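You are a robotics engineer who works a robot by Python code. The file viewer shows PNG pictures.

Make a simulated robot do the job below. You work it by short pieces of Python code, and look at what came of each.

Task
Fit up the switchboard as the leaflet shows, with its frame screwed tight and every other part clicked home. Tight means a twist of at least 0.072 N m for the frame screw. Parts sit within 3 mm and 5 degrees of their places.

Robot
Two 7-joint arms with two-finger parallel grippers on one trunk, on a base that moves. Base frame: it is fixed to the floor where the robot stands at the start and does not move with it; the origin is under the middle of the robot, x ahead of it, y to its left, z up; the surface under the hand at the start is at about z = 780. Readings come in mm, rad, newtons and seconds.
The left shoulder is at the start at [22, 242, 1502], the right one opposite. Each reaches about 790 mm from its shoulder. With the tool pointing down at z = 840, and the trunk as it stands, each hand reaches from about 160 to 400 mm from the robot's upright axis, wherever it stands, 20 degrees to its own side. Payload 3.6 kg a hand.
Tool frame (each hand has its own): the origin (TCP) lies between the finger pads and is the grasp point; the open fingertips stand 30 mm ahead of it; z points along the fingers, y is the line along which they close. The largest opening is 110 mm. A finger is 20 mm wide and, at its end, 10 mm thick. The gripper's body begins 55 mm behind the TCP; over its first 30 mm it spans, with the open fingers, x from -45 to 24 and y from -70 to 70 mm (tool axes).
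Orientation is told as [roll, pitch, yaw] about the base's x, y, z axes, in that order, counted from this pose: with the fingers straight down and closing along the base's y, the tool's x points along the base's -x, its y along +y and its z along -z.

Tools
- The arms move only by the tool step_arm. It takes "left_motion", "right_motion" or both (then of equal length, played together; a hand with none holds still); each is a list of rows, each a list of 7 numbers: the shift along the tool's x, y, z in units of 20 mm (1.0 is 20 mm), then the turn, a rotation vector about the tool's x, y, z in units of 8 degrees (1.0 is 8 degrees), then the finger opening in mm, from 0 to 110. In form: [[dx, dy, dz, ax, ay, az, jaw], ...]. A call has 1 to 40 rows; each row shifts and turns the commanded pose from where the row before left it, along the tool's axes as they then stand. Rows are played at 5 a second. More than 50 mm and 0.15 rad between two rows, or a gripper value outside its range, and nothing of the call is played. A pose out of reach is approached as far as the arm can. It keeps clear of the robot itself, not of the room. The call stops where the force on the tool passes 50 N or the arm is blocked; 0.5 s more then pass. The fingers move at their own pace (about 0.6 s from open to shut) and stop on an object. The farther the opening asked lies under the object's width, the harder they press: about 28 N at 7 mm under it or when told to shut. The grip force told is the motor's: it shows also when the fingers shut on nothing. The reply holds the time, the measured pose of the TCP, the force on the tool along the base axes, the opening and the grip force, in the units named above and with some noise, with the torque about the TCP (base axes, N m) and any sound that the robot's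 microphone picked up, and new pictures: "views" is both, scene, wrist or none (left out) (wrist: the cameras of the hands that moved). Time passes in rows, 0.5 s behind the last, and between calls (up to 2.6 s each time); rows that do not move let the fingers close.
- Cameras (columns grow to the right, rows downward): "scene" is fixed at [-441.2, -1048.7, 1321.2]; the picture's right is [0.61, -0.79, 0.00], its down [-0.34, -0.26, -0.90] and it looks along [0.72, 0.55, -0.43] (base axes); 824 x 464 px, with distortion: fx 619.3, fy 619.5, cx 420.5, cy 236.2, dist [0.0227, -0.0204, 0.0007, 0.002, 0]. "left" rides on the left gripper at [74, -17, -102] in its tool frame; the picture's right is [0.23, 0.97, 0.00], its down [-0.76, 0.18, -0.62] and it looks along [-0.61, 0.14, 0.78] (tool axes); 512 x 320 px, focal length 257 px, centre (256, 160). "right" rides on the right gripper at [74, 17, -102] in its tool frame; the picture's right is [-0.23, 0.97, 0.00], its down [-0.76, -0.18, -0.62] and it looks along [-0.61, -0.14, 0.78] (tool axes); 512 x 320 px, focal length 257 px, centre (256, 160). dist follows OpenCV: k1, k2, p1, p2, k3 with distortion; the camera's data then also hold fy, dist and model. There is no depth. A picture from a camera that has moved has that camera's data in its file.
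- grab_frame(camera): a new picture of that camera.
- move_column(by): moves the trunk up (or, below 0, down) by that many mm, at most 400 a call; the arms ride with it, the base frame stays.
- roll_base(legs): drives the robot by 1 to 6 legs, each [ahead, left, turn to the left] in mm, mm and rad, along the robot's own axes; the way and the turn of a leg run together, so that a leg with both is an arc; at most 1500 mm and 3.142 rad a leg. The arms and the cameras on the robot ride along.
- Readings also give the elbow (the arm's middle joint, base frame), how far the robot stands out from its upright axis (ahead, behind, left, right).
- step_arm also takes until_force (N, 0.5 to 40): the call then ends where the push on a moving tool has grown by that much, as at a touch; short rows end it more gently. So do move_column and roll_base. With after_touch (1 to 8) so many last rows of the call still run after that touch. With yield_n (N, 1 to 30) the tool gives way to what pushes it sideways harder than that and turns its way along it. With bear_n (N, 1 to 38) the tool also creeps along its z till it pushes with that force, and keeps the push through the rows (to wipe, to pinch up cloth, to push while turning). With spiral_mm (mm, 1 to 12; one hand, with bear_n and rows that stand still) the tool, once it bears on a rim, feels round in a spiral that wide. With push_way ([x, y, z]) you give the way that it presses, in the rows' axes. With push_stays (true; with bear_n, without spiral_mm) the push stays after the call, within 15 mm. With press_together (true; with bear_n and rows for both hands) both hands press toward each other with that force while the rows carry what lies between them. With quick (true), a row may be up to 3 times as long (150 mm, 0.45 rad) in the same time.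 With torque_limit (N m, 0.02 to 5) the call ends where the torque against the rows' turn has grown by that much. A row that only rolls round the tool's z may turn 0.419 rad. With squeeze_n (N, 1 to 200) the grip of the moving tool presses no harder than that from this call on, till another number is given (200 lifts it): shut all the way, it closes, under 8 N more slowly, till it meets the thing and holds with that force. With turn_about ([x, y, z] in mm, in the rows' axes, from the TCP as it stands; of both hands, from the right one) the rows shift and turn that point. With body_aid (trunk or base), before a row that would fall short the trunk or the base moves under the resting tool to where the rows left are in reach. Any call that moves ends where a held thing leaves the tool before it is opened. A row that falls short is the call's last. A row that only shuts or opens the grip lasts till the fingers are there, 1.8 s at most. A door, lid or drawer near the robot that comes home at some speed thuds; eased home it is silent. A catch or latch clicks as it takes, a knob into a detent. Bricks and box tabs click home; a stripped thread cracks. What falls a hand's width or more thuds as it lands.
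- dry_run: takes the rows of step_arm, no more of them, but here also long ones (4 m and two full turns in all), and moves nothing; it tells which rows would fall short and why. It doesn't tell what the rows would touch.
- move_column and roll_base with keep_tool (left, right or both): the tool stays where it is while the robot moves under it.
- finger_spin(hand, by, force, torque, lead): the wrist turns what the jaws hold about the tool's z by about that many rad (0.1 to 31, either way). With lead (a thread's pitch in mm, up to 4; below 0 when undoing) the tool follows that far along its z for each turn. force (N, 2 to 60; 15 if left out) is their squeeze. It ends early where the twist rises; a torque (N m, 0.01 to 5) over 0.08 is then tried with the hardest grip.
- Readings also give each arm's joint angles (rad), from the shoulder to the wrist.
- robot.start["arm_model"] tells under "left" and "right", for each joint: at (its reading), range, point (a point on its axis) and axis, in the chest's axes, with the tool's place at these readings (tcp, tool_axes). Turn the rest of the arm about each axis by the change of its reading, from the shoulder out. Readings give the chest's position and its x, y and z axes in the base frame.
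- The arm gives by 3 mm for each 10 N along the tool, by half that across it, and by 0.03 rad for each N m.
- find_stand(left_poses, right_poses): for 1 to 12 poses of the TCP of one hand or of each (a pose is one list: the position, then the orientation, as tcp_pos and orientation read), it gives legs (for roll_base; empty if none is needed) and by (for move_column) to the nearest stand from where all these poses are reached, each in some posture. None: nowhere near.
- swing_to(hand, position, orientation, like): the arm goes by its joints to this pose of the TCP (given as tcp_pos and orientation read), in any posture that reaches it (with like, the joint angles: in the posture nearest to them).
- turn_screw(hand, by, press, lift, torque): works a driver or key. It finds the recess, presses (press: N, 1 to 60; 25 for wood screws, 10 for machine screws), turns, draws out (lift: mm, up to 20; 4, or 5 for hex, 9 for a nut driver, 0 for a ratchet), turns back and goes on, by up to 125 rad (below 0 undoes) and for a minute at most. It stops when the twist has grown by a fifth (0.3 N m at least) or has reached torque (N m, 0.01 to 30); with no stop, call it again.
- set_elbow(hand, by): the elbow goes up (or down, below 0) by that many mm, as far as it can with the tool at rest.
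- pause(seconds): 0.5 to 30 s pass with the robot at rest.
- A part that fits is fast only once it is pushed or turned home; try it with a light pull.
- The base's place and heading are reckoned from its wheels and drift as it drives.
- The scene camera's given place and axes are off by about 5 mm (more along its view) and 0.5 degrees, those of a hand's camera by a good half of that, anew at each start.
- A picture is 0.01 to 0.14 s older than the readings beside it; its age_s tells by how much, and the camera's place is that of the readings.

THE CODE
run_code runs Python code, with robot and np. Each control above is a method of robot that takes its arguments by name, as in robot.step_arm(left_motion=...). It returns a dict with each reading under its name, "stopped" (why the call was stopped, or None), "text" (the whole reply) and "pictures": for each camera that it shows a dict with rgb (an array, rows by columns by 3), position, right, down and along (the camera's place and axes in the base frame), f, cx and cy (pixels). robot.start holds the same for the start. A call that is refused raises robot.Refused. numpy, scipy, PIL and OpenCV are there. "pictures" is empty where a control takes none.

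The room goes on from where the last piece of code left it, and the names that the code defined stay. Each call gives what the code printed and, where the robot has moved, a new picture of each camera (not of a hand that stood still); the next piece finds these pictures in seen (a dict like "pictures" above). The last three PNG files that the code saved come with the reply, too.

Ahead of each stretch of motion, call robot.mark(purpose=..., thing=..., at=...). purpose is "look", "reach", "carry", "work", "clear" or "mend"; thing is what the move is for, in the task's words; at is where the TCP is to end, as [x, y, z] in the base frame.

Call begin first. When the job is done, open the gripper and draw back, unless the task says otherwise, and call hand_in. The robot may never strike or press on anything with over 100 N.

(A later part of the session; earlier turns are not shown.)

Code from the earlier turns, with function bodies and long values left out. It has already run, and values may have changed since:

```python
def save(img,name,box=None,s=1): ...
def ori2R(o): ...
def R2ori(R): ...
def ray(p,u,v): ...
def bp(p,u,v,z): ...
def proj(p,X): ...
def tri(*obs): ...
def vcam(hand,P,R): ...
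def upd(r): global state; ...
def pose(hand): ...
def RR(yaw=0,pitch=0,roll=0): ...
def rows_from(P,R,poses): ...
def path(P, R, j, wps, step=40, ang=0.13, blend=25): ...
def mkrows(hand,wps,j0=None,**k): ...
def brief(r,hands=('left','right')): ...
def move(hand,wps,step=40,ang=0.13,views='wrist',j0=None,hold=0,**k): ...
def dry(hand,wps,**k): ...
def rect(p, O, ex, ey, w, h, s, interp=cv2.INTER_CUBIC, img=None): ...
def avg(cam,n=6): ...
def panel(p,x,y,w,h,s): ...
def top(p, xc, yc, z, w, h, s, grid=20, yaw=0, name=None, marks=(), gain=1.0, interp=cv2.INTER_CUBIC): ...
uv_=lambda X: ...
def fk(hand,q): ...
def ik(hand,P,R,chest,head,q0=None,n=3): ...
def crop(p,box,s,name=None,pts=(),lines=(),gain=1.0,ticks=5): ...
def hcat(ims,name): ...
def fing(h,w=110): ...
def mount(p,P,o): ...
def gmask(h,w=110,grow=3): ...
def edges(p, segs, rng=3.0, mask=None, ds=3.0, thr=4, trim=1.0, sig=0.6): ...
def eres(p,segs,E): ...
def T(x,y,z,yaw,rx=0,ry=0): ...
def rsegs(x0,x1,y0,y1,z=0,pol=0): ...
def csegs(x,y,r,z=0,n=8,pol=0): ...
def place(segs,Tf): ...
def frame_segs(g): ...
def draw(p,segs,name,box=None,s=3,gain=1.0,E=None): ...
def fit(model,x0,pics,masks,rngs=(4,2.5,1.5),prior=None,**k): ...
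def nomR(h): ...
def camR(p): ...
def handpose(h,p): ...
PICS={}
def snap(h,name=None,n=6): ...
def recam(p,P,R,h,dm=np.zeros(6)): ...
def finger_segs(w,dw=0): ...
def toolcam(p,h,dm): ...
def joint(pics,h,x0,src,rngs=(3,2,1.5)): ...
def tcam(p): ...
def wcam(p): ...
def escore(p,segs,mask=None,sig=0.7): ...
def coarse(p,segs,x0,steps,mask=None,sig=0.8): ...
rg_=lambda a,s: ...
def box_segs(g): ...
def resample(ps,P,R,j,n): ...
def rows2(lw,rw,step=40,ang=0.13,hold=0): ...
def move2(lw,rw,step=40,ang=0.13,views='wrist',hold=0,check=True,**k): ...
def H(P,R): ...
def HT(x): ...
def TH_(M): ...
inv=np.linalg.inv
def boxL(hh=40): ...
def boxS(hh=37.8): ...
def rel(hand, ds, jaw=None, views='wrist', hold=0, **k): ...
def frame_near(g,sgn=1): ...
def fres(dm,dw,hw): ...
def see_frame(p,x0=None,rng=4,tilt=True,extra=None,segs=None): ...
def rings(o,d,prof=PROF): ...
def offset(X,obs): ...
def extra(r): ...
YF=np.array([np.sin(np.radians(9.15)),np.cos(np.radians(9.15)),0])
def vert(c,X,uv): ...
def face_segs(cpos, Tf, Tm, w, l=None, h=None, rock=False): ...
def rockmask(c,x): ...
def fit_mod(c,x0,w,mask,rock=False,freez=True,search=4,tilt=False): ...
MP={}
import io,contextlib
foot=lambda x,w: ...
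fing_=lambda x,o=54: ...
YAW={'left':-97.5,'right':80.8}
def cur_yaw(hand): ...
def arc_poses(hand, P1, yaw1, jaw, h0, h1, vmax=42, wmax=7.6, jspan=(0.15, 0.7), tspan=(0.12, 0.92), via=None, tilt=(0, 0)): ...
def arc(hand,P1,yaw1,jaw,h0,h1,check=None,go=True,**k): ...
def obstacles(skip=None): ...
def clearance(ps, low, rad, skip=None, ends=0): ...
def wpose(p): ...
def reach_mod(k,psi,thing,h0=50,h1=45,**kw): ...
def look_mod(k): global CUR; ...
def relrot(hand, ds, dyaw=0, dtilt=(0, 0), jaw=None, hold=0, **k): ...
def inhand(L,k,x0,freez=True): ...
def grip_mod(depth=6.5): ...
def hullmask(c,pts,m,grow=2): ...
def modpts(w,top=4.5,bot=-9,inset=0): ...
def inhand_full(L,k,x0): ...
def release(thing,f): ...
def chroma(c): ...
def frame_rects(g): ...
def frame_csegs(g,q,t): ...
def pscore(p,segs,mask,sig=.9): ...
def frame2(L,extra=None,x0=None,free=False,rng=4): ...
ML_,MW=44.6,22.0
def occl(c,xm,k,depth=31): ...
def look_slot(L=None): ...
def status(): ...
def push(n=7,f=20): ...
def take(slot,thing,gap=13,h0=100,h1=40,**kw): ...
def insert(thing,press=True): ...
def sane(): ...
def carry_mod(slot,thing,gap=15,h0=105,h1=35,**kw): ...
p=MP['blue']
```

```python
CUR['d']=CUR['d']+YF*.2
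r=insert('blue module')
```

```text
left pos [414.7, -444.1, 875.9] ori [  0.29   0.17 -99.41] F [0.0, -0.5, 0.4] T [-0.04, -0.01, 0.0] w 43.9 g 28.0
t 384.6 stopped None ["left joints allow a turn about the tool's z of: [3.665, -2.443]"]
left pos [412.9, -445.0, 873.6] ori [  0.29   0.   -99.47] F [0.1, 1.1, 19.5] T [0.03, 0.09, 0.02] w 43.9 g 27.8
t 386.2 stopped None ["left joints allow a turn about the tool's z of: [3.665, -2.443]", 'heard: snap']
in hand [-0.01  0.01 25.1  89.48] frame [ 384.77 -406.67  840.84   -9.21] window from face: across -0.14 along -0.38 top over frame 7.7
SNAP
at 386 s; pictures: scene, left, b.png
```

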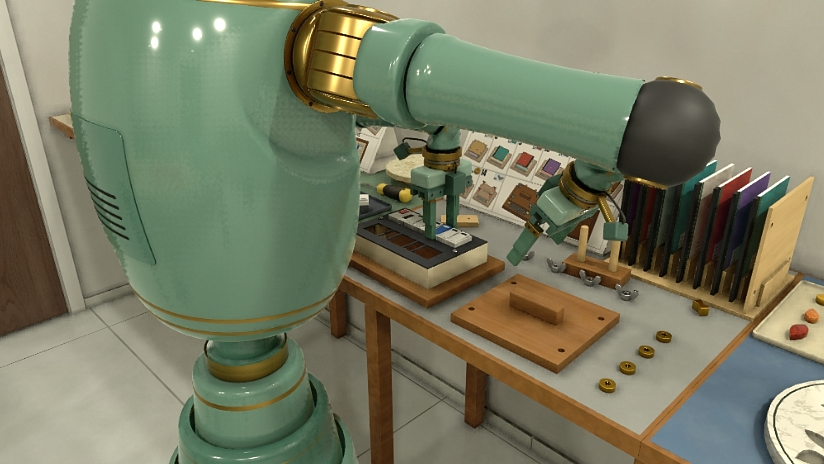

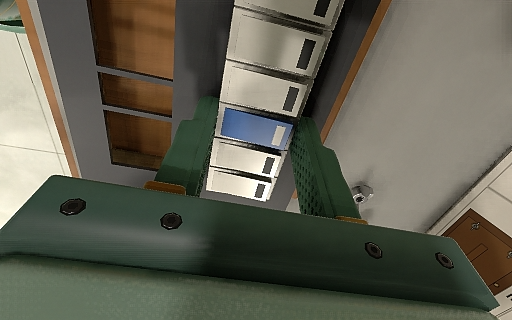

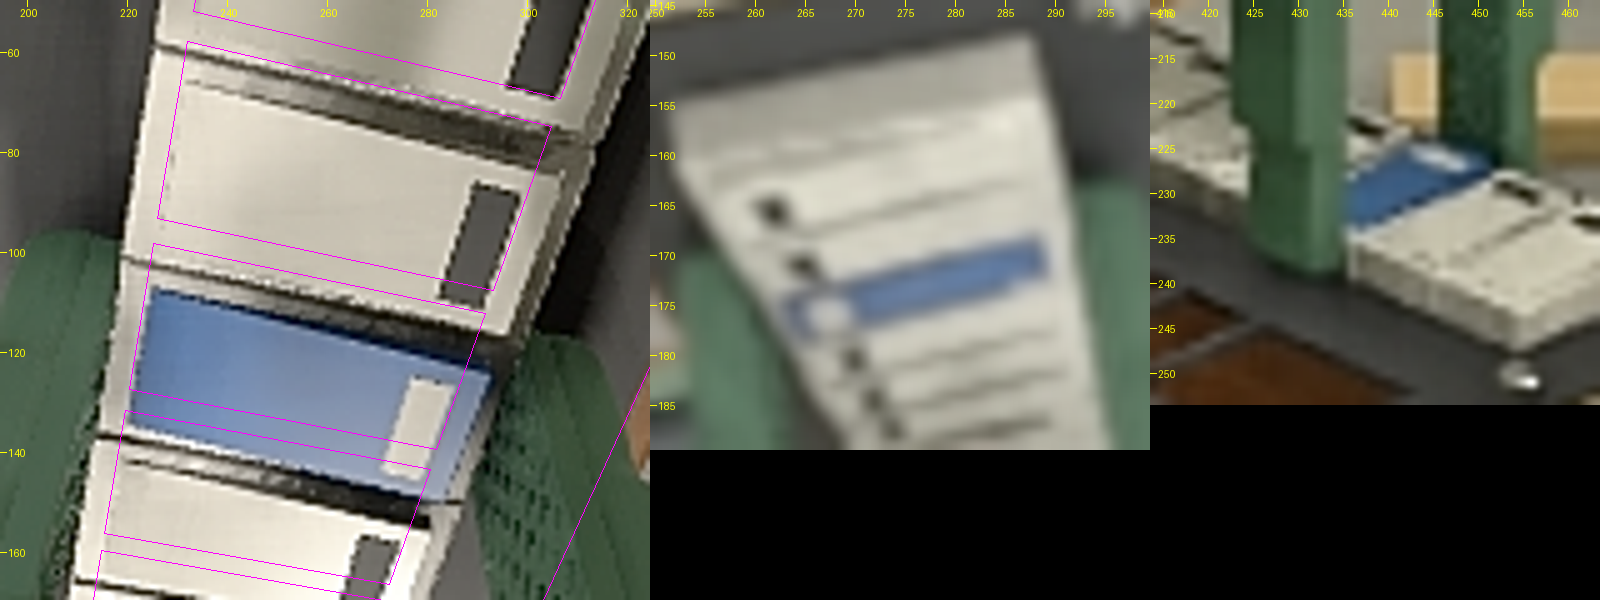

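```python
assert CUR['snap'];release('blue module',CUR['f'])
def pick_psi(k):
    p=MP[k];b=p[3]-90;c=sorted([b-720,b-360,b,b+360],key=lambda a:abs(a-YAW['left']))[:2]
    for psi in c:
        try:
            with contextlib.redirect_stdout(io.StringIO()): arc('left',[p[0],p[1],837],psi,55,65,65,go=False)
            print(k,'psi',psi);return psi
        except RuntimeError: print(psi,'no')
    raise RuntimeError
reach_mod('sockA',pick_psi('sockA'),'socket',h0=65,h1=45);PICS['hsockA']=CUR['L']
```

```text
left pos [412.7, -444.3, 872.2] ori [  0.17   0.   -99.47] F [0.2, -1.1, -0.2] T [0.01, 0.0, -0.04] w 54.1 g 0.0
t 387.3 stopped None ["left joints allow a turn about the tool's z of: [3.665, -2.443]"]
sockA psi 55.85860341952906
rows 24 clearance 13.6
left pos [544.6, 57.3, 859.0] ori [ 0.    0.34 56.09] F [-1.0, 0.4, -0.1] T [0.01, 0.0, -0.02] w 54.1 g 0.1
t 392.5 stopped None ["left joints allow a turn about the tool's z of: [4.887, -1.047]"]
elbow [293.9, 165.6, 1151.9] q [1.072, 1.297, -1.311, 1.621, 1.812, -1.466, 1.908]
n [148] median res 0.18
sockA seen [545.38  56.62 815.43 146.06] from hand [  0.78  -0.68 -43.57] turn -0.08400103376683887
at 393 s; pictures: scene, left, a.png
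```

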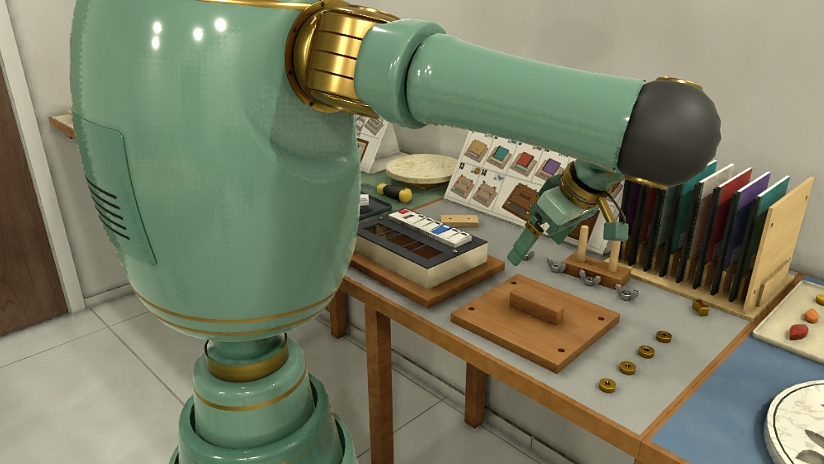

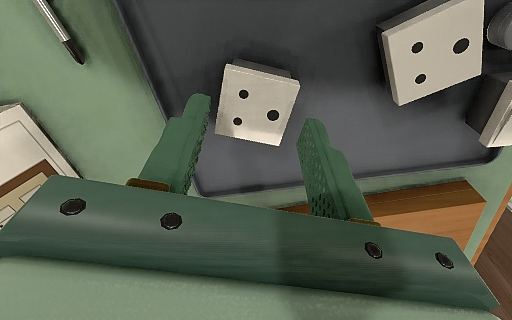

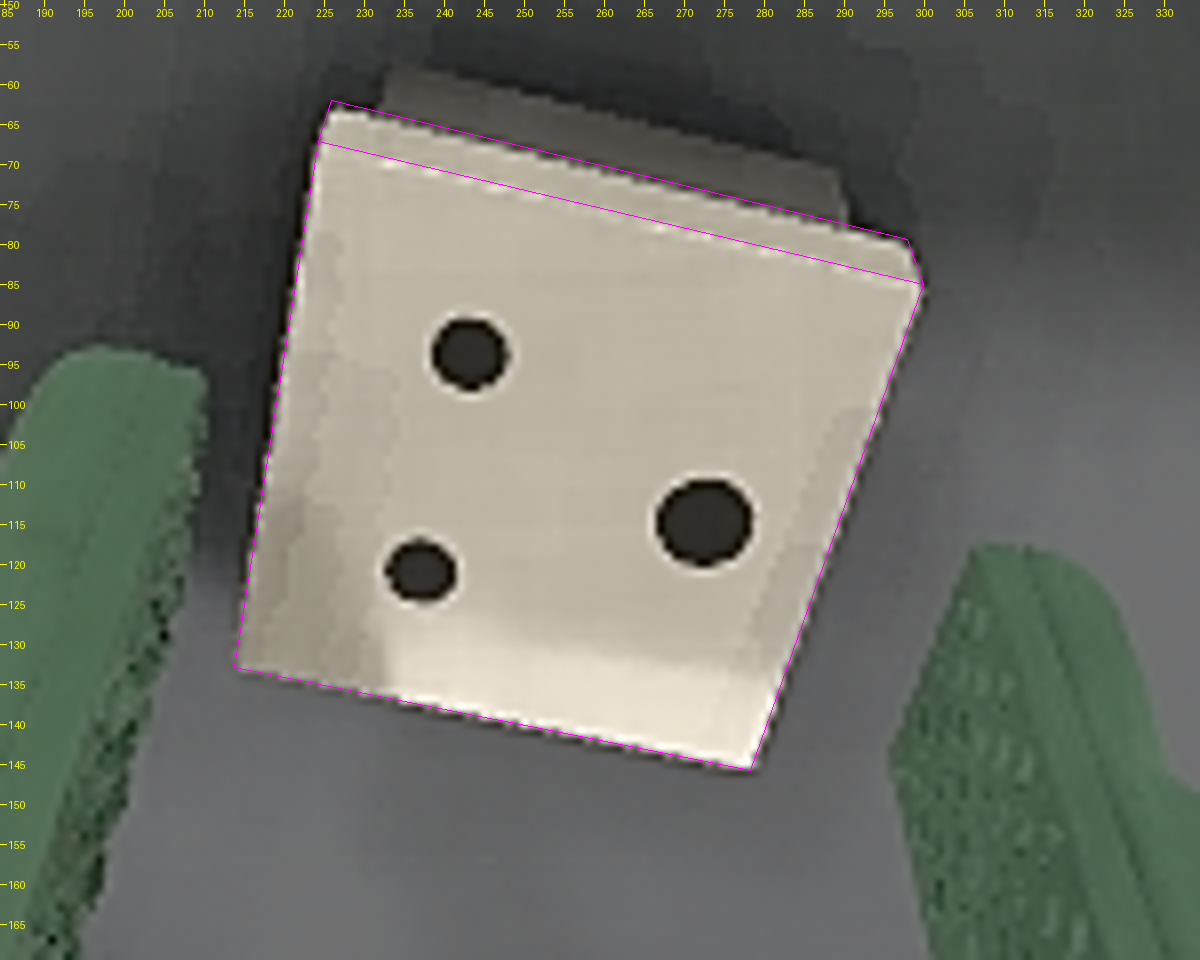

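```python
L=CUR['L'];c=wcam(L);x=CUR['x'];m=gmask('left',L['w']+2,2)
def sg(y):
    l,w,t=ML_/2,y[4]/2,y[5]
    return [((-l,w,0),(l,w,0)),((-l,-w,0),(l,-w,0)),((l,-w,0),(l,w,0)),((-l,-w,0),(-l,w,0))]+[((-l,s*w,-t),(l,s*w,-t)) for s in(1,-1) if s*(inv(HT(x))@np.r_[c['position'],1])[1]>w]
y=fit(lambda y,i:place(sg(y),T(*y[:4])),[*x,44.5,9],[c],[m],rngs=(2,1.5,1.2),ds=1.5,trim=1.2);print(y)
draw(c,place(sg(y),T(*y[:4])),'a.png',(205,50,315,155),10,gain=1.2)
```

```text
n [140] median res 0.06
[545.23  56.31 815.9  146.07  44.41   7.36]
at 393 s; pictures: a.png
```

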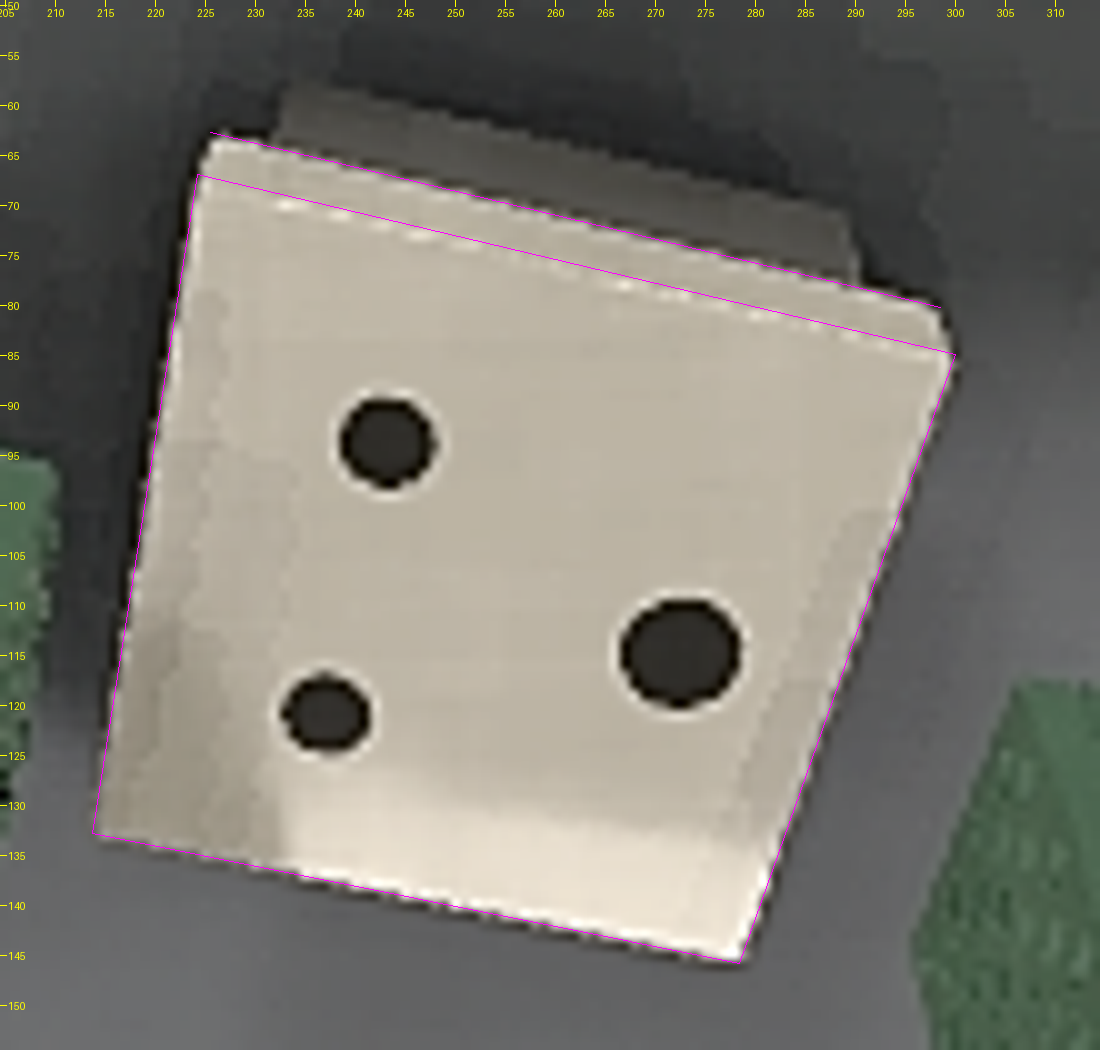

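```python
take('b1','socket',gap=14,h0=105); print(sane())
```

```text
left pos [547.2, 56.2, 838.2] ori [ 0.11  0.23 55.98] F [-0.7, 0.3, 0.0] T [0.04, -0.01, 0.02] w 54.1 g 0.0
t 393.7 stopped None ["left joints allow a turn about the tool's z of: [4.887, -1.047]"]
left pos [547.0, 55.9, 838.6] ori [ 0.11  0.11 55.98] F [0.1, 0.4, 1.7] T [0.01, -0.05, 0.0] w 44.2 g 27.9
t 394.7 stopped None ["left joints allow a turn about the tool's z of: [4.887, -1.047]"]
n [108] median res 0.31
in hand, expected [ -0.01  -0.01  23.5   90.02 179.96  -0.03] seen [ -0.34   0.    23.5   89.81 179.96  -0.03]
n [145] median res 0.16
[ -1.1    0.19  24.51  89.91 179.96  -0.03]
h0 105 clearance 21.9
left pos [360.7, -330.9, 908.3] ori [ -0.06   0.11 -99.01] F [-1.0, -0.4, -0.6] T [0.0, 0.02, 0.0] w 44.2 g 28.2
t 400.1 stopped None ["left joints allow a turn about the tool's z of: [4.189, -2.094]"]
elbow [419.9, -53.7, 1057.5] q [1.155, 0.424, -1.45, 2.197, 1.876, -2.197, 0.916]
n [147] median res 0.17
n [221] median res 0.05
in hand [ -1.07   0.07  24.49  89.98 179.96  -0.03] 
frame [ 385.44 -404.89  840.71   -9.11] tilt of module [0.05 0.06] 
window from body: across 2.2 along -0.62 top over frame 43.1 turn -0.03
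True
at 400 s; pictures: scene, left, a.png
```

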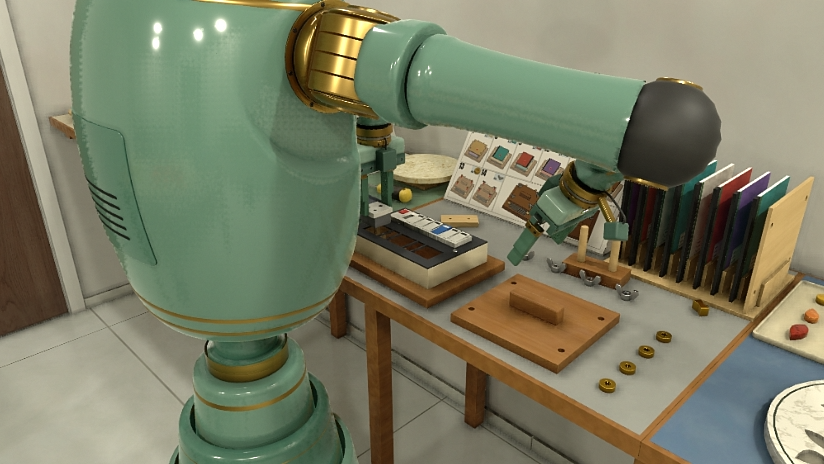

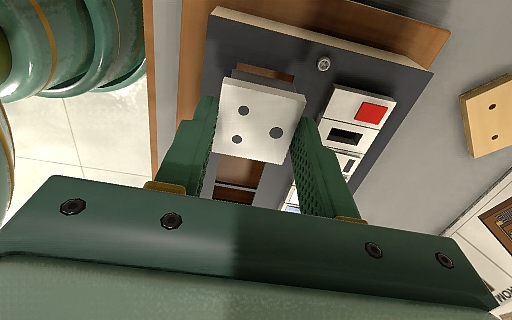

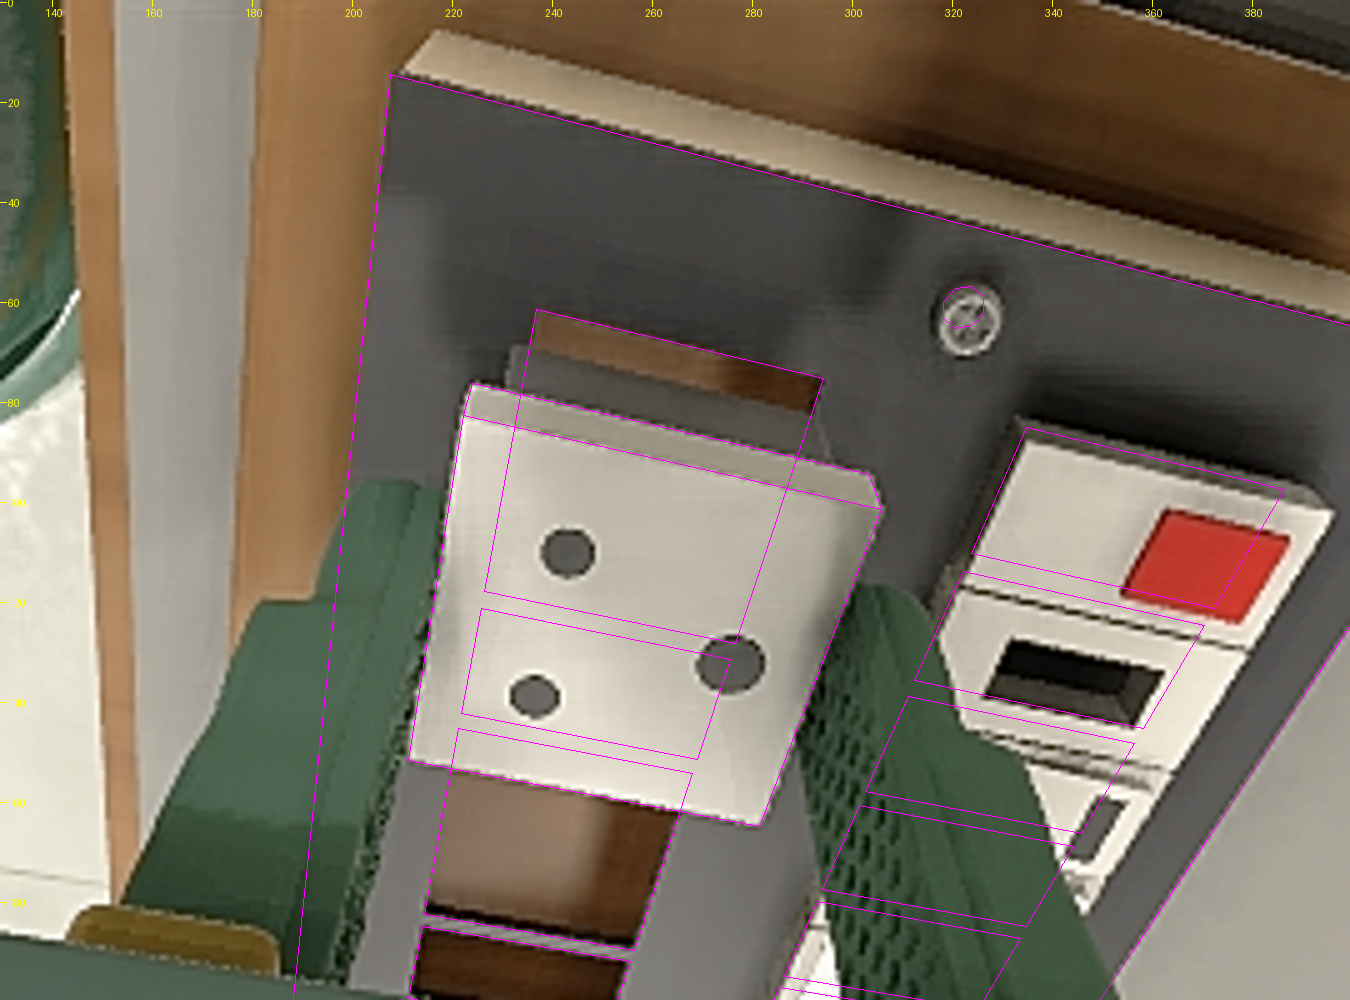

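```python
PICS['b1']=CUR['Ls'];r=insert('socket')
```

```text
left pos [362.2, -332.4, 874.7] ori [  0.11   0.17 -99.01] F [0.5, 0.0, -1.1] T [0.01, -0.05, 0.0] w 44.2 g 28.8
t 402.3 stopped None ["left joints allow a turn about the tool's z of: [4.014, -2.094]"]
left pos [361.8, -334.5, 873.6] ori [  0.     0.17 -99.01] F [-1.6, 0.0, 2.3] T [0.07, 0.02, -0.02] w 44.2 g 28.1
t 404.2 stopped stopped in row 6 (left hand): the force on the tool changed by as much as was asked; the commanded pose now lies on the row's line, as far along as the tool got ["left joints allow a turn about the tool's z of: [4.014, -2.094]", 'heard: snap', "stopped in row 6 (left hand): the force on the tool changed by as much as was asked; the commanded pose now lies on the row's line, as far along as the tool got"]
in hand [-0.94  0.06 24.38 89.95] frame [ 384.34 -406.98  840.81   -9.04] window from face: across -0.25 along 0.34 top over frame 8.4
SNAP
at 404 s; pictures: scene, left, b.png
```

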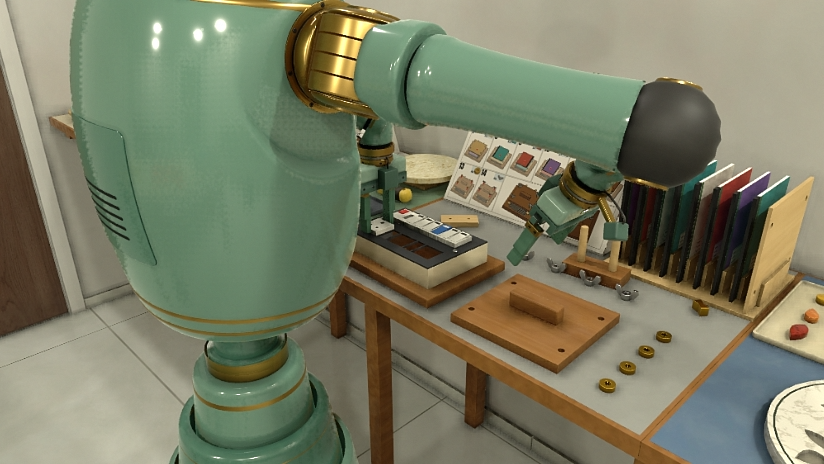

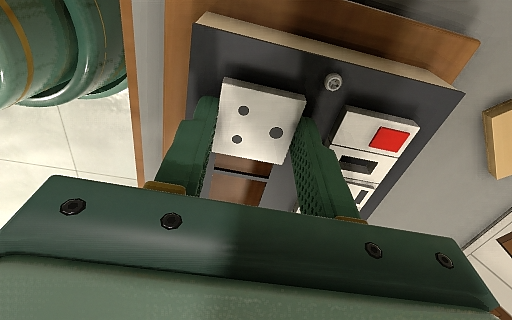

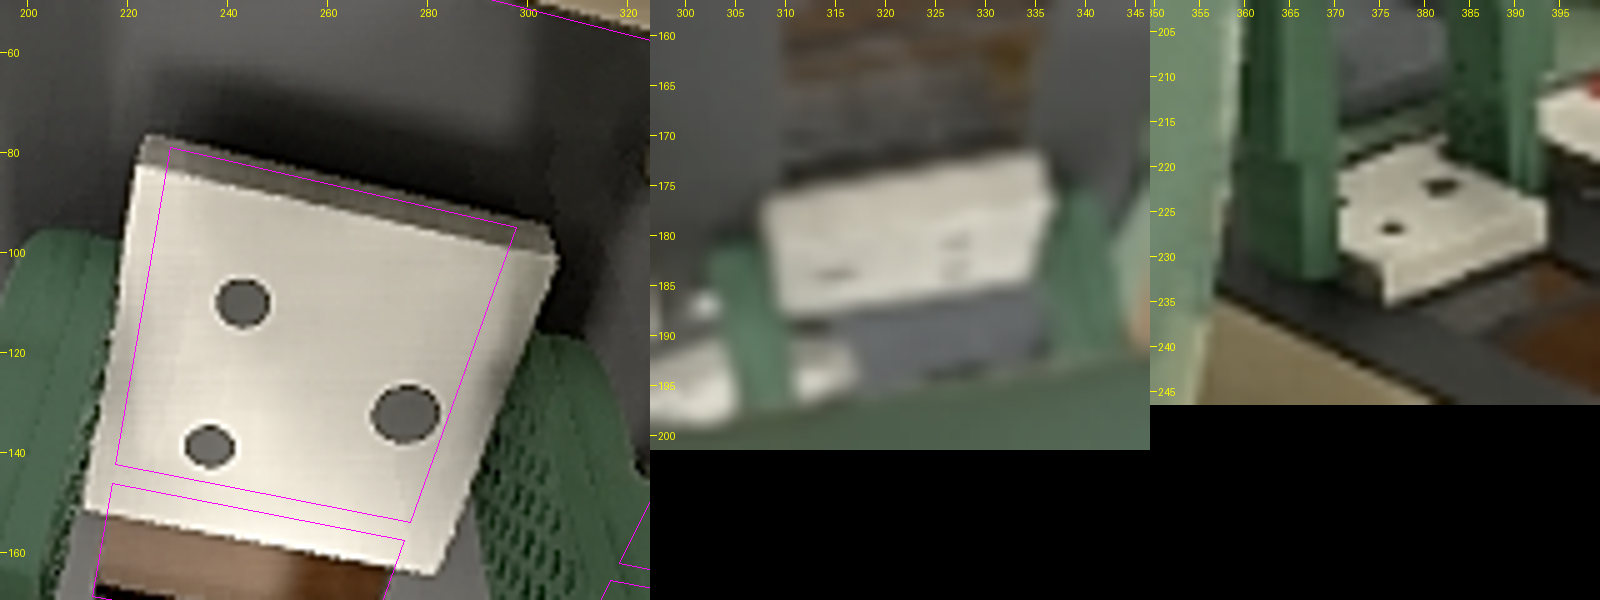

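```python
assert CUR['snap'];release('socket',CUR['f']);PICS['b1in']=snap('left')
reach_mod('sockB',pick_psi('sockB'),'socket',h0=65,h1=45);PICS['hsockB']=CUR['L']
```

```text
left pos [361.1, -333.0, 873.5] ori [  0.     0.17 -99.01] F [0.1, 0.6, 0.2] T [0.0, 0.01, 0.01] w 53.7 g 0.2
t 405.3 stopped None ["left joints allow a turn about the tool's z of: [4.014, -2.094]"]
-264.2743697578851 no
sockB psi 95.72563024211487
rows 29 clearance 15.9
left pos [441.8, 60.8, 855.8] ori [ 0.    0.17 95.4 ] F [0.2, 0.5, -0.4] T [-0.03, -0.02, 0.04] w 53.7 g 0.0
t 411.5 stopped None ["left joints allow a turn about the tool's z of: [5.585, -0.175]"]
elbow [229.4, 194.8, 1190.0] q [0.895, 1.566, -1.326, 2.005, 1.66, -1.257, 2.691]
n [148] median res 0.2
sockB seen [440.44  61.92 814.07 186.05] from hand [ -1.36   1.12 -41.73] turn 0.6120245645831801
at 412 s; pictures: scene, left, a.png
```

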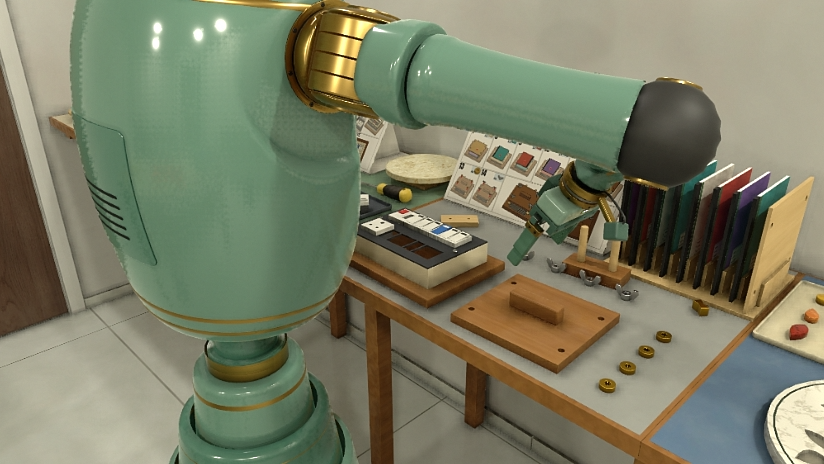

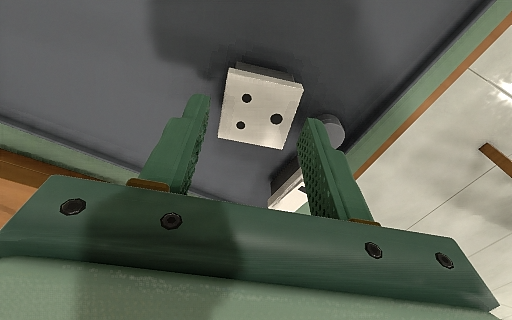

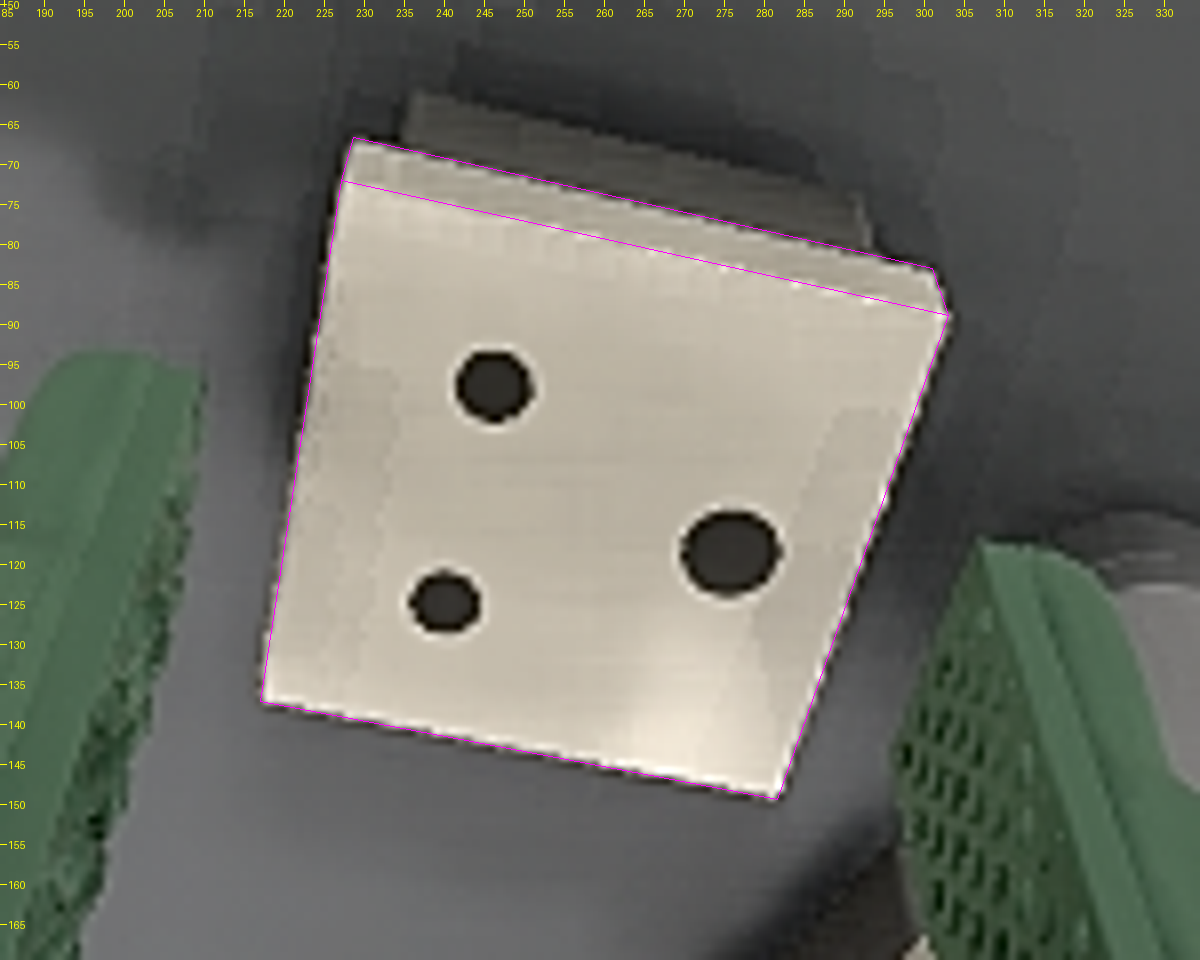

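```python
take('b5','socket',gap=14,h0=105); print(sane())
```

```text
left pos [441.7, 60.7, 837.6] ori [ 0.    0.17 96.14] F [0.4, 1.0, 0.0] T [0.02, 0.0, 0.01] w 53.7 g 0.0
t 412.7 stopped None ["left joints allow a turn about the tool's z of: [5.585, -0.175]"]
left pos [441.6, 60.8, 838.0] ori [-0.29  0.   96.2 ] F [0.4, -0.2, -0.3] T [0.02, 0.03, -0.03] w 43.7 g 28.4
t 413.8 stopped None ["left joints allow a turn about the tool's z of: [5.585, -0.175]"]
n [106] median res 0.32
in hand, expected [   0.04    0.11   23.5    90.22 -179.9     0.26] seen [  -0.33    0.     23.5    89.99 -179.9     0.26]
n [134] median res 0.21
[  -0.57    0.13   23.88   89.93 -179.9     0.26]
h0 105 clearance 21.2
left pos [339.4, -464.9, 911.2] ori [ -0.23   0.06 -99.29] F [-0.3, -0.4, 0.4] T [-0.03, 0.0, 0.02] w 43.7 g 28.6
t 420.1 stopped None ["left joints allow a turn about the tool's z of: [4.189, -2.094]"]
elbow [396.5, -188.8, 1027.1] q [1.068, -0.033, -1.377, 1.805, 1.894, -2.407, 1.035]
n [136] median res 0.11
n [180] median res 0.11
in hand [  -0.72    0.03   24.08   89.93 -179.9     0.26] 
frame [ 383.99 -405.33  840.96   -9.15] tilt of module [ 0.02 -0.06] 
window from body: across 0.68 along -0.85 top over frame 46.2 turn -0.07
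True
at 420 s; pictures: scene, left, a.png
```

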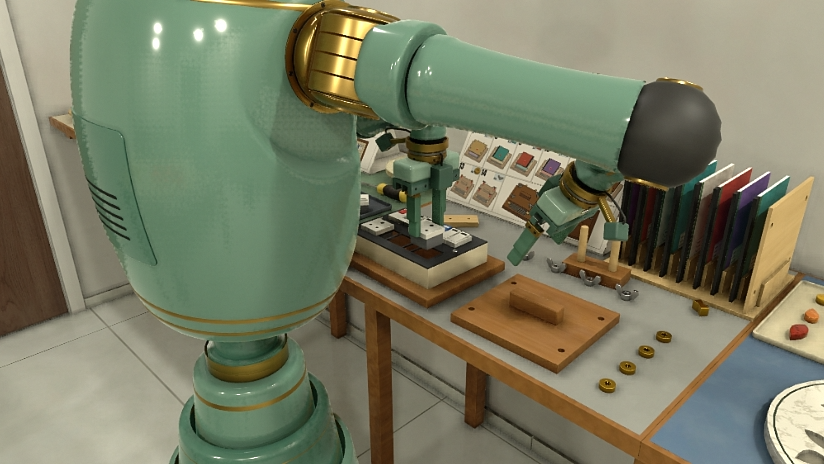

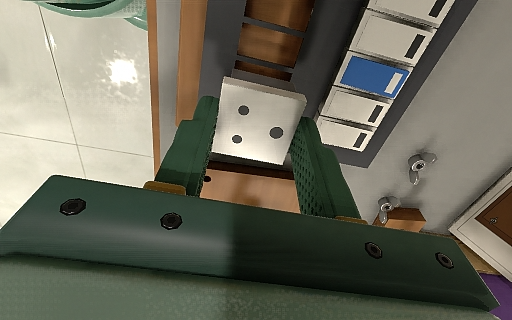

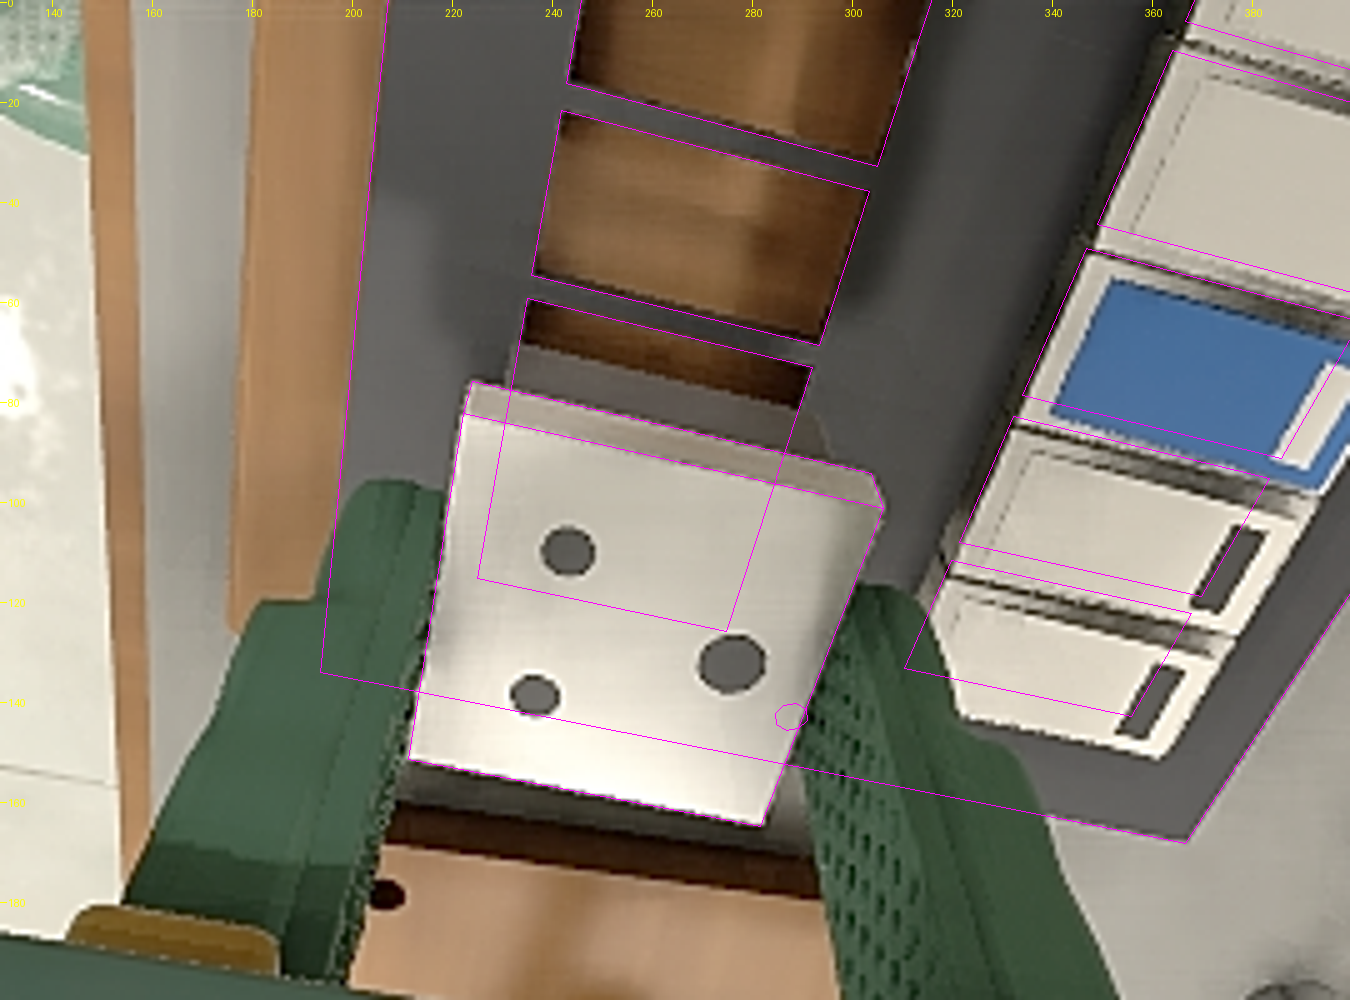

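```python
PICS['b5']=CUR['Ls'];r=insert('socket')
```

```text
left pos [341.1, -466.8, 873.3] ori [ -0.23   0.11 -99.06] F [0.7, 1.0, -1.3] T [0.03, 0.04, 0.0] w 43.7 g 28.1
t 422.4 stopped None ["left joints allow a turn about the tool's z of: [4.014, -2.094]"]
left pos [341.8, -467.4, 872.8] ori [  0.06   0.17 -99.12] F [0.7, 3.5, 2.5] T [0.05, -0.08, 0.02] w 43.7 g 28.3
t 424.3 stopped stopped in row 6 (left hand): the force on the tool changed by as much as was asked; the commanded pose now lies on the row's line, as far along as the tool got ["left joints allow a turn about the tool's z of: [4.014, -2.094]", 'heard: snap', "stopped in row 6 (left hand): the force on the tool changed by as much as was asked; the commanded pose now lies on the row's line, as far along as the tool got"]
in hand [-0.64  0.03 24.   89.93] frame [ 385.76 -406.44  840.42   -9.07] window from face: across -0.11 along 0.23 top over frame 8.4
SNAP
at 424 s; pictures: scene, left, b.png
```

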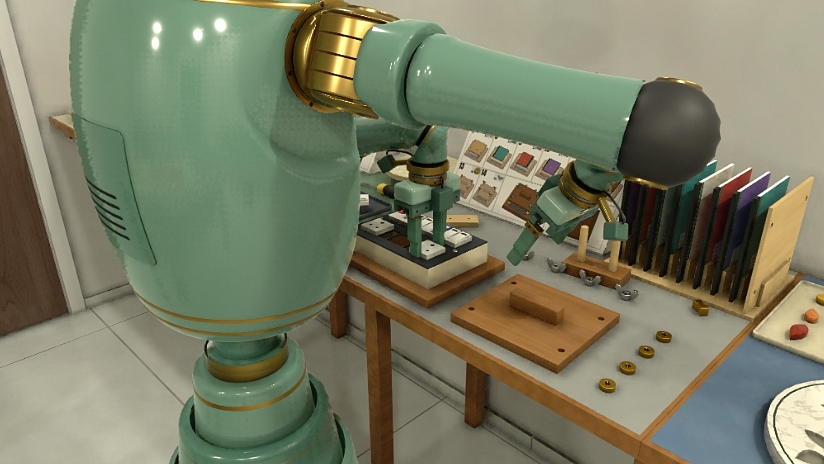

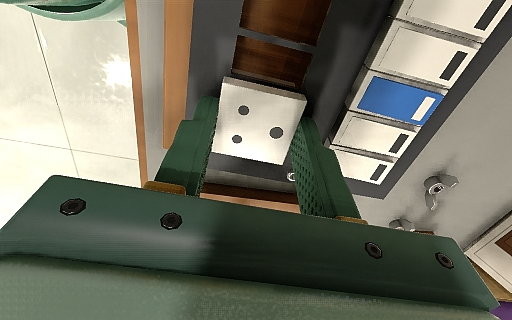

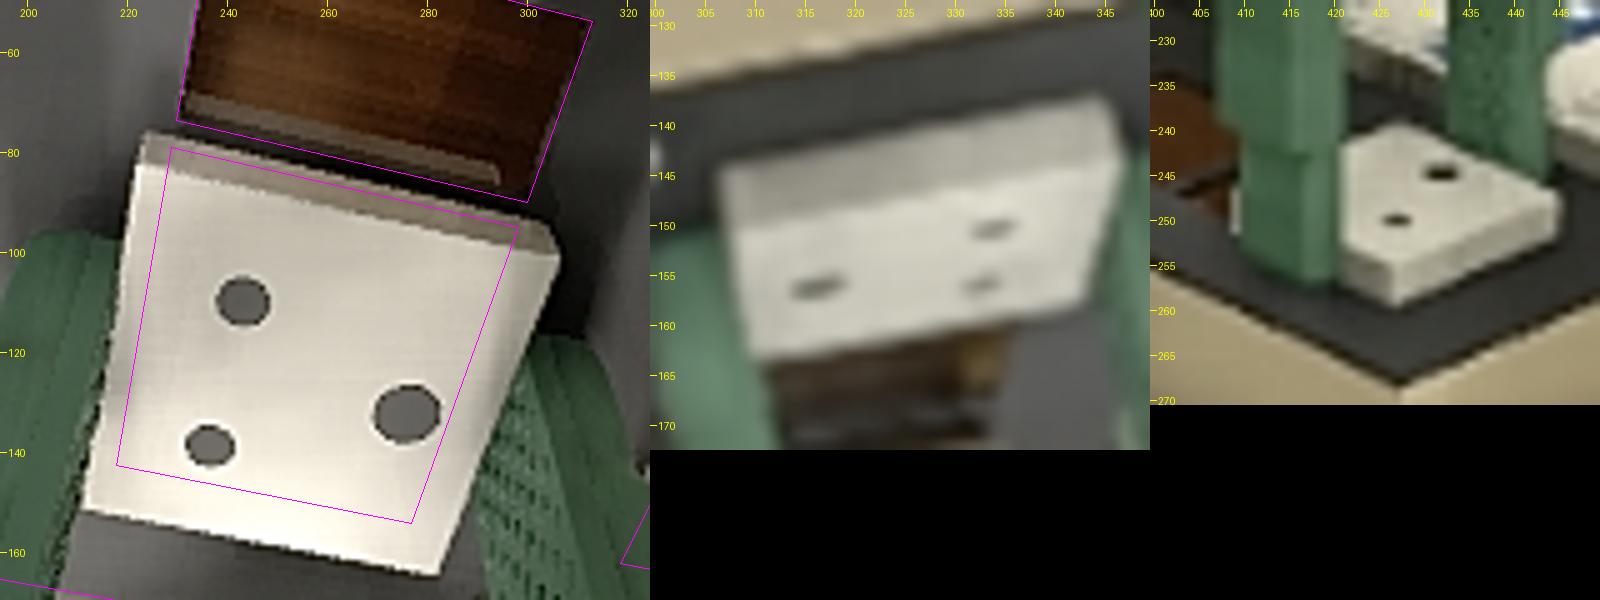

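```python
assert CUR['snap'];release('socket',CUR['f'])
reach_mod('S5',pick_psi('S5'),'switch',h0=65,h1=45);PICS['hS5']=CUR['L']
```

```text
left pos [340.1, -466.9, 873.1] ori [  0.06   0.17 -99.12] F [-0.2, -1.2, 0.1] T [0.0, 0.02, -0.05] w 53.8 g 0.1
t 425.4 stopped None ["left joints allow a turn about the tool's z of: [4.014, -2.094]"]
S5 psi -194.94202416976404
rows 18 clearance 13.5
left pos [390.1, 114.9, 854.1] ori [  0.46  -0.4  165.01] F [-0.3, 0.2, -0.4] T [0.0, 0.0, 0.01] w 53.8 g 0.0
t 429.5 stopped None ["left joints allow a turn about the tool's z of: [0.349, -6.283]"]
elbow [225.3, 188.6, 1270.8] q [0.066, 1.845, -0.808, 2.025, 1.662, -0.787, -2.632]
n [96] median res 0.1
S5 seen [ 388.45  120.06  815.12 -104.83] from hand [ -1.65   5.16 -38.98] turn 0.09289559227659083
at 430 s; pictures: scene, left, a.png
```

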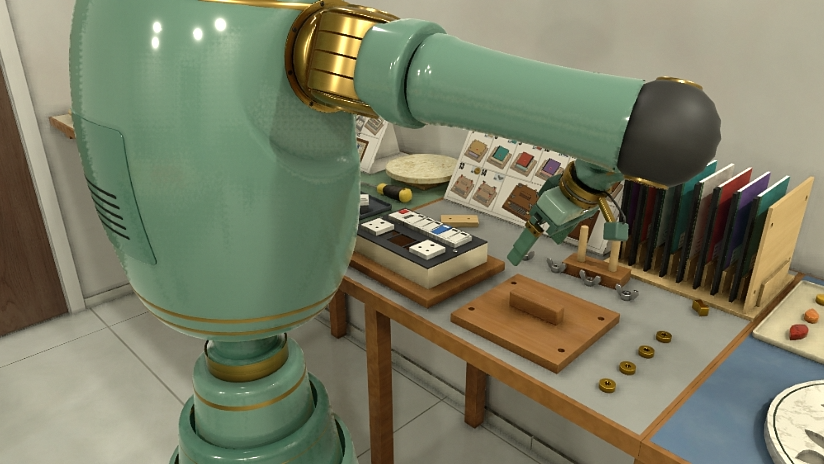

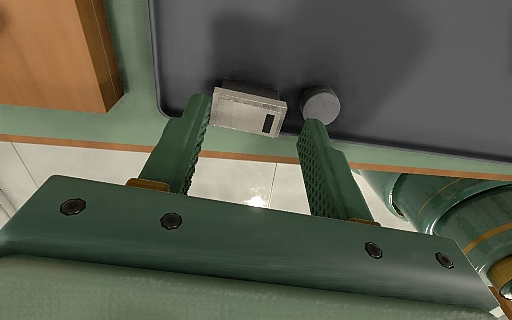

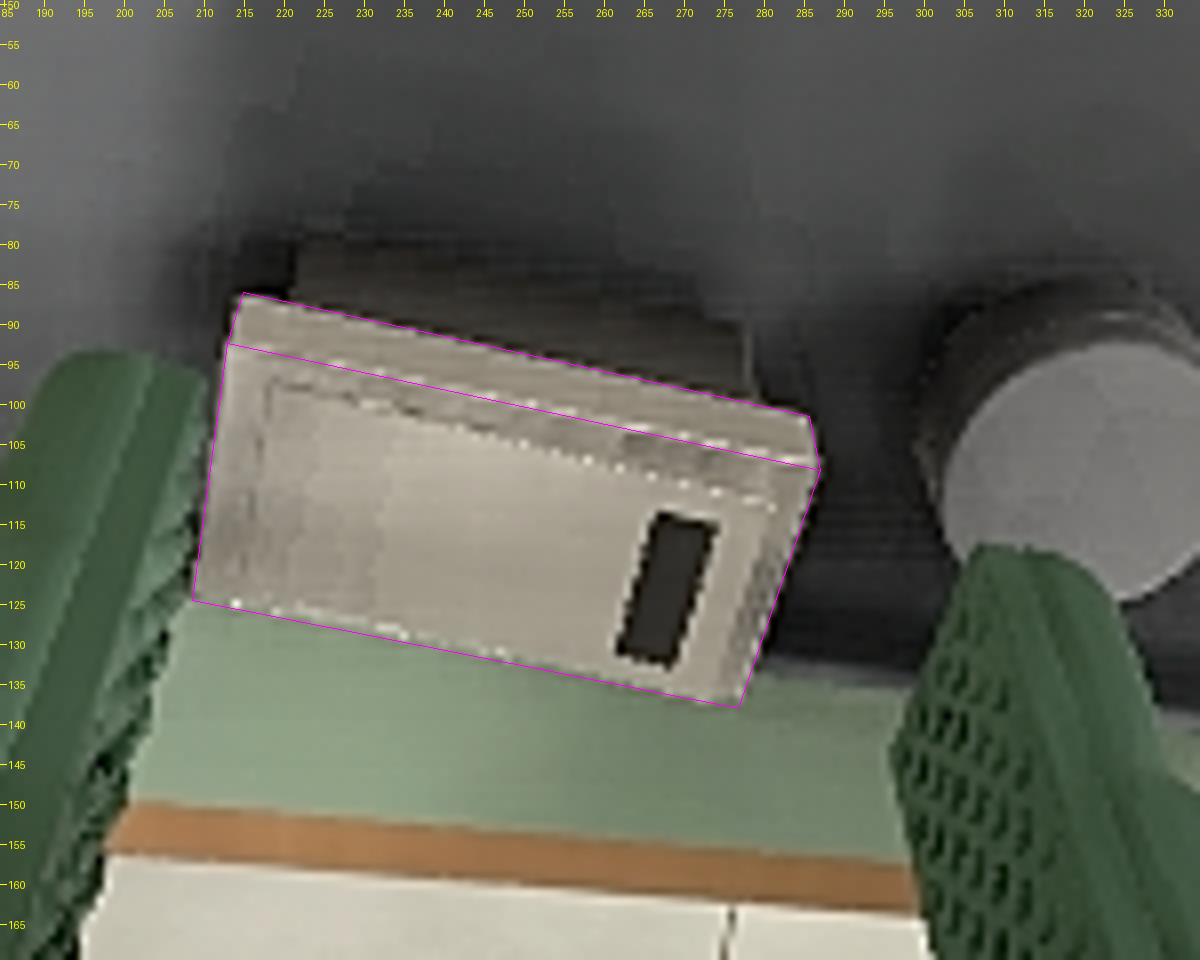

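```python
take('b2','switch',gap=14,h0=105); assert sane(); PICS['b2']=CUR['Ls']; r=insert('switch')
```

```text
left pos [389.3, 120.7, 839.6] ori [  0.4   -0.4  165.01] F [0.0, 0.7, -1.0] T [0.04, -0.01, 0.0] w 53.8 g 0.1
t 430.8 stopped None ["left joints allow a turn about the tool's z of: [0.349, -5.585]"]
left pos [389.3, 120.3, 839.2] ori [  0.52  -0.46 164.95] F [-0.7, -0.2, 0.9] T [0.01, 0.01, 0.0] w 44.1 g 28.3
t 431.7 stopped None ["left joints allow a turn about the tool's z of: [0.349, -5.585]"]
n [62] median res 0.12
in hand, expected [   0.14   -0.19   23.5    89.76 -179.65   -0.47] seen [  -0.28    0.     23.5    90.02 -179.65   -0.47]
n [90] median res 0.14
[  -0.47    0.27   23.88   89.92 -179.65   -0.47]
h0 105 clearance 11.0
left hand would fall short: row 8, 9 (row 8: joint 4 at its end (1 is at the shoulder); short by 9.0 mm and 0.035 rad; another posture of the arm reaches the last pose; with body_aid the robot looks for a place from which the rows are in reach)
Traceback (most recent call last):
  File "code109", line 1, in <module>
    take('b2','switch',gap=14,h0=105); assert sane(); PICS['b2']=CUR['Ls']; r=insert('switch')
    ~~~~^^^^^^^^^^^^^^^^^^^^^^^^^^^^^
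  File "code82", line 4, in take
    carry_mod(slot,thing,gap=gap,h0=h0,h1=h1,**kw)
    ~~~~~~~~~^^^^^^^^^^^^^^^^^^^^^^^^^^^^^^^^^^^^^
  File "code95", line 14, in carry_mod
    arc('left',G,psi,0,h,h1,tspan=(.2,.92),**kw);look_slot()
    ~~~^^^^^^^^^^^^^^^^^^^^^^^^^^^^^^^^^^^^^^^^^
  File "code69", line 24, in arc
    if 'every row is in reach' not in t: print(t);raise RuntimeError('reach')
                                                  ^^^^^^^^^^^^^^^^^^^^^^^^^^^
RuntimeError: reach
at 432 s; pictures: scene, left, a.png
```

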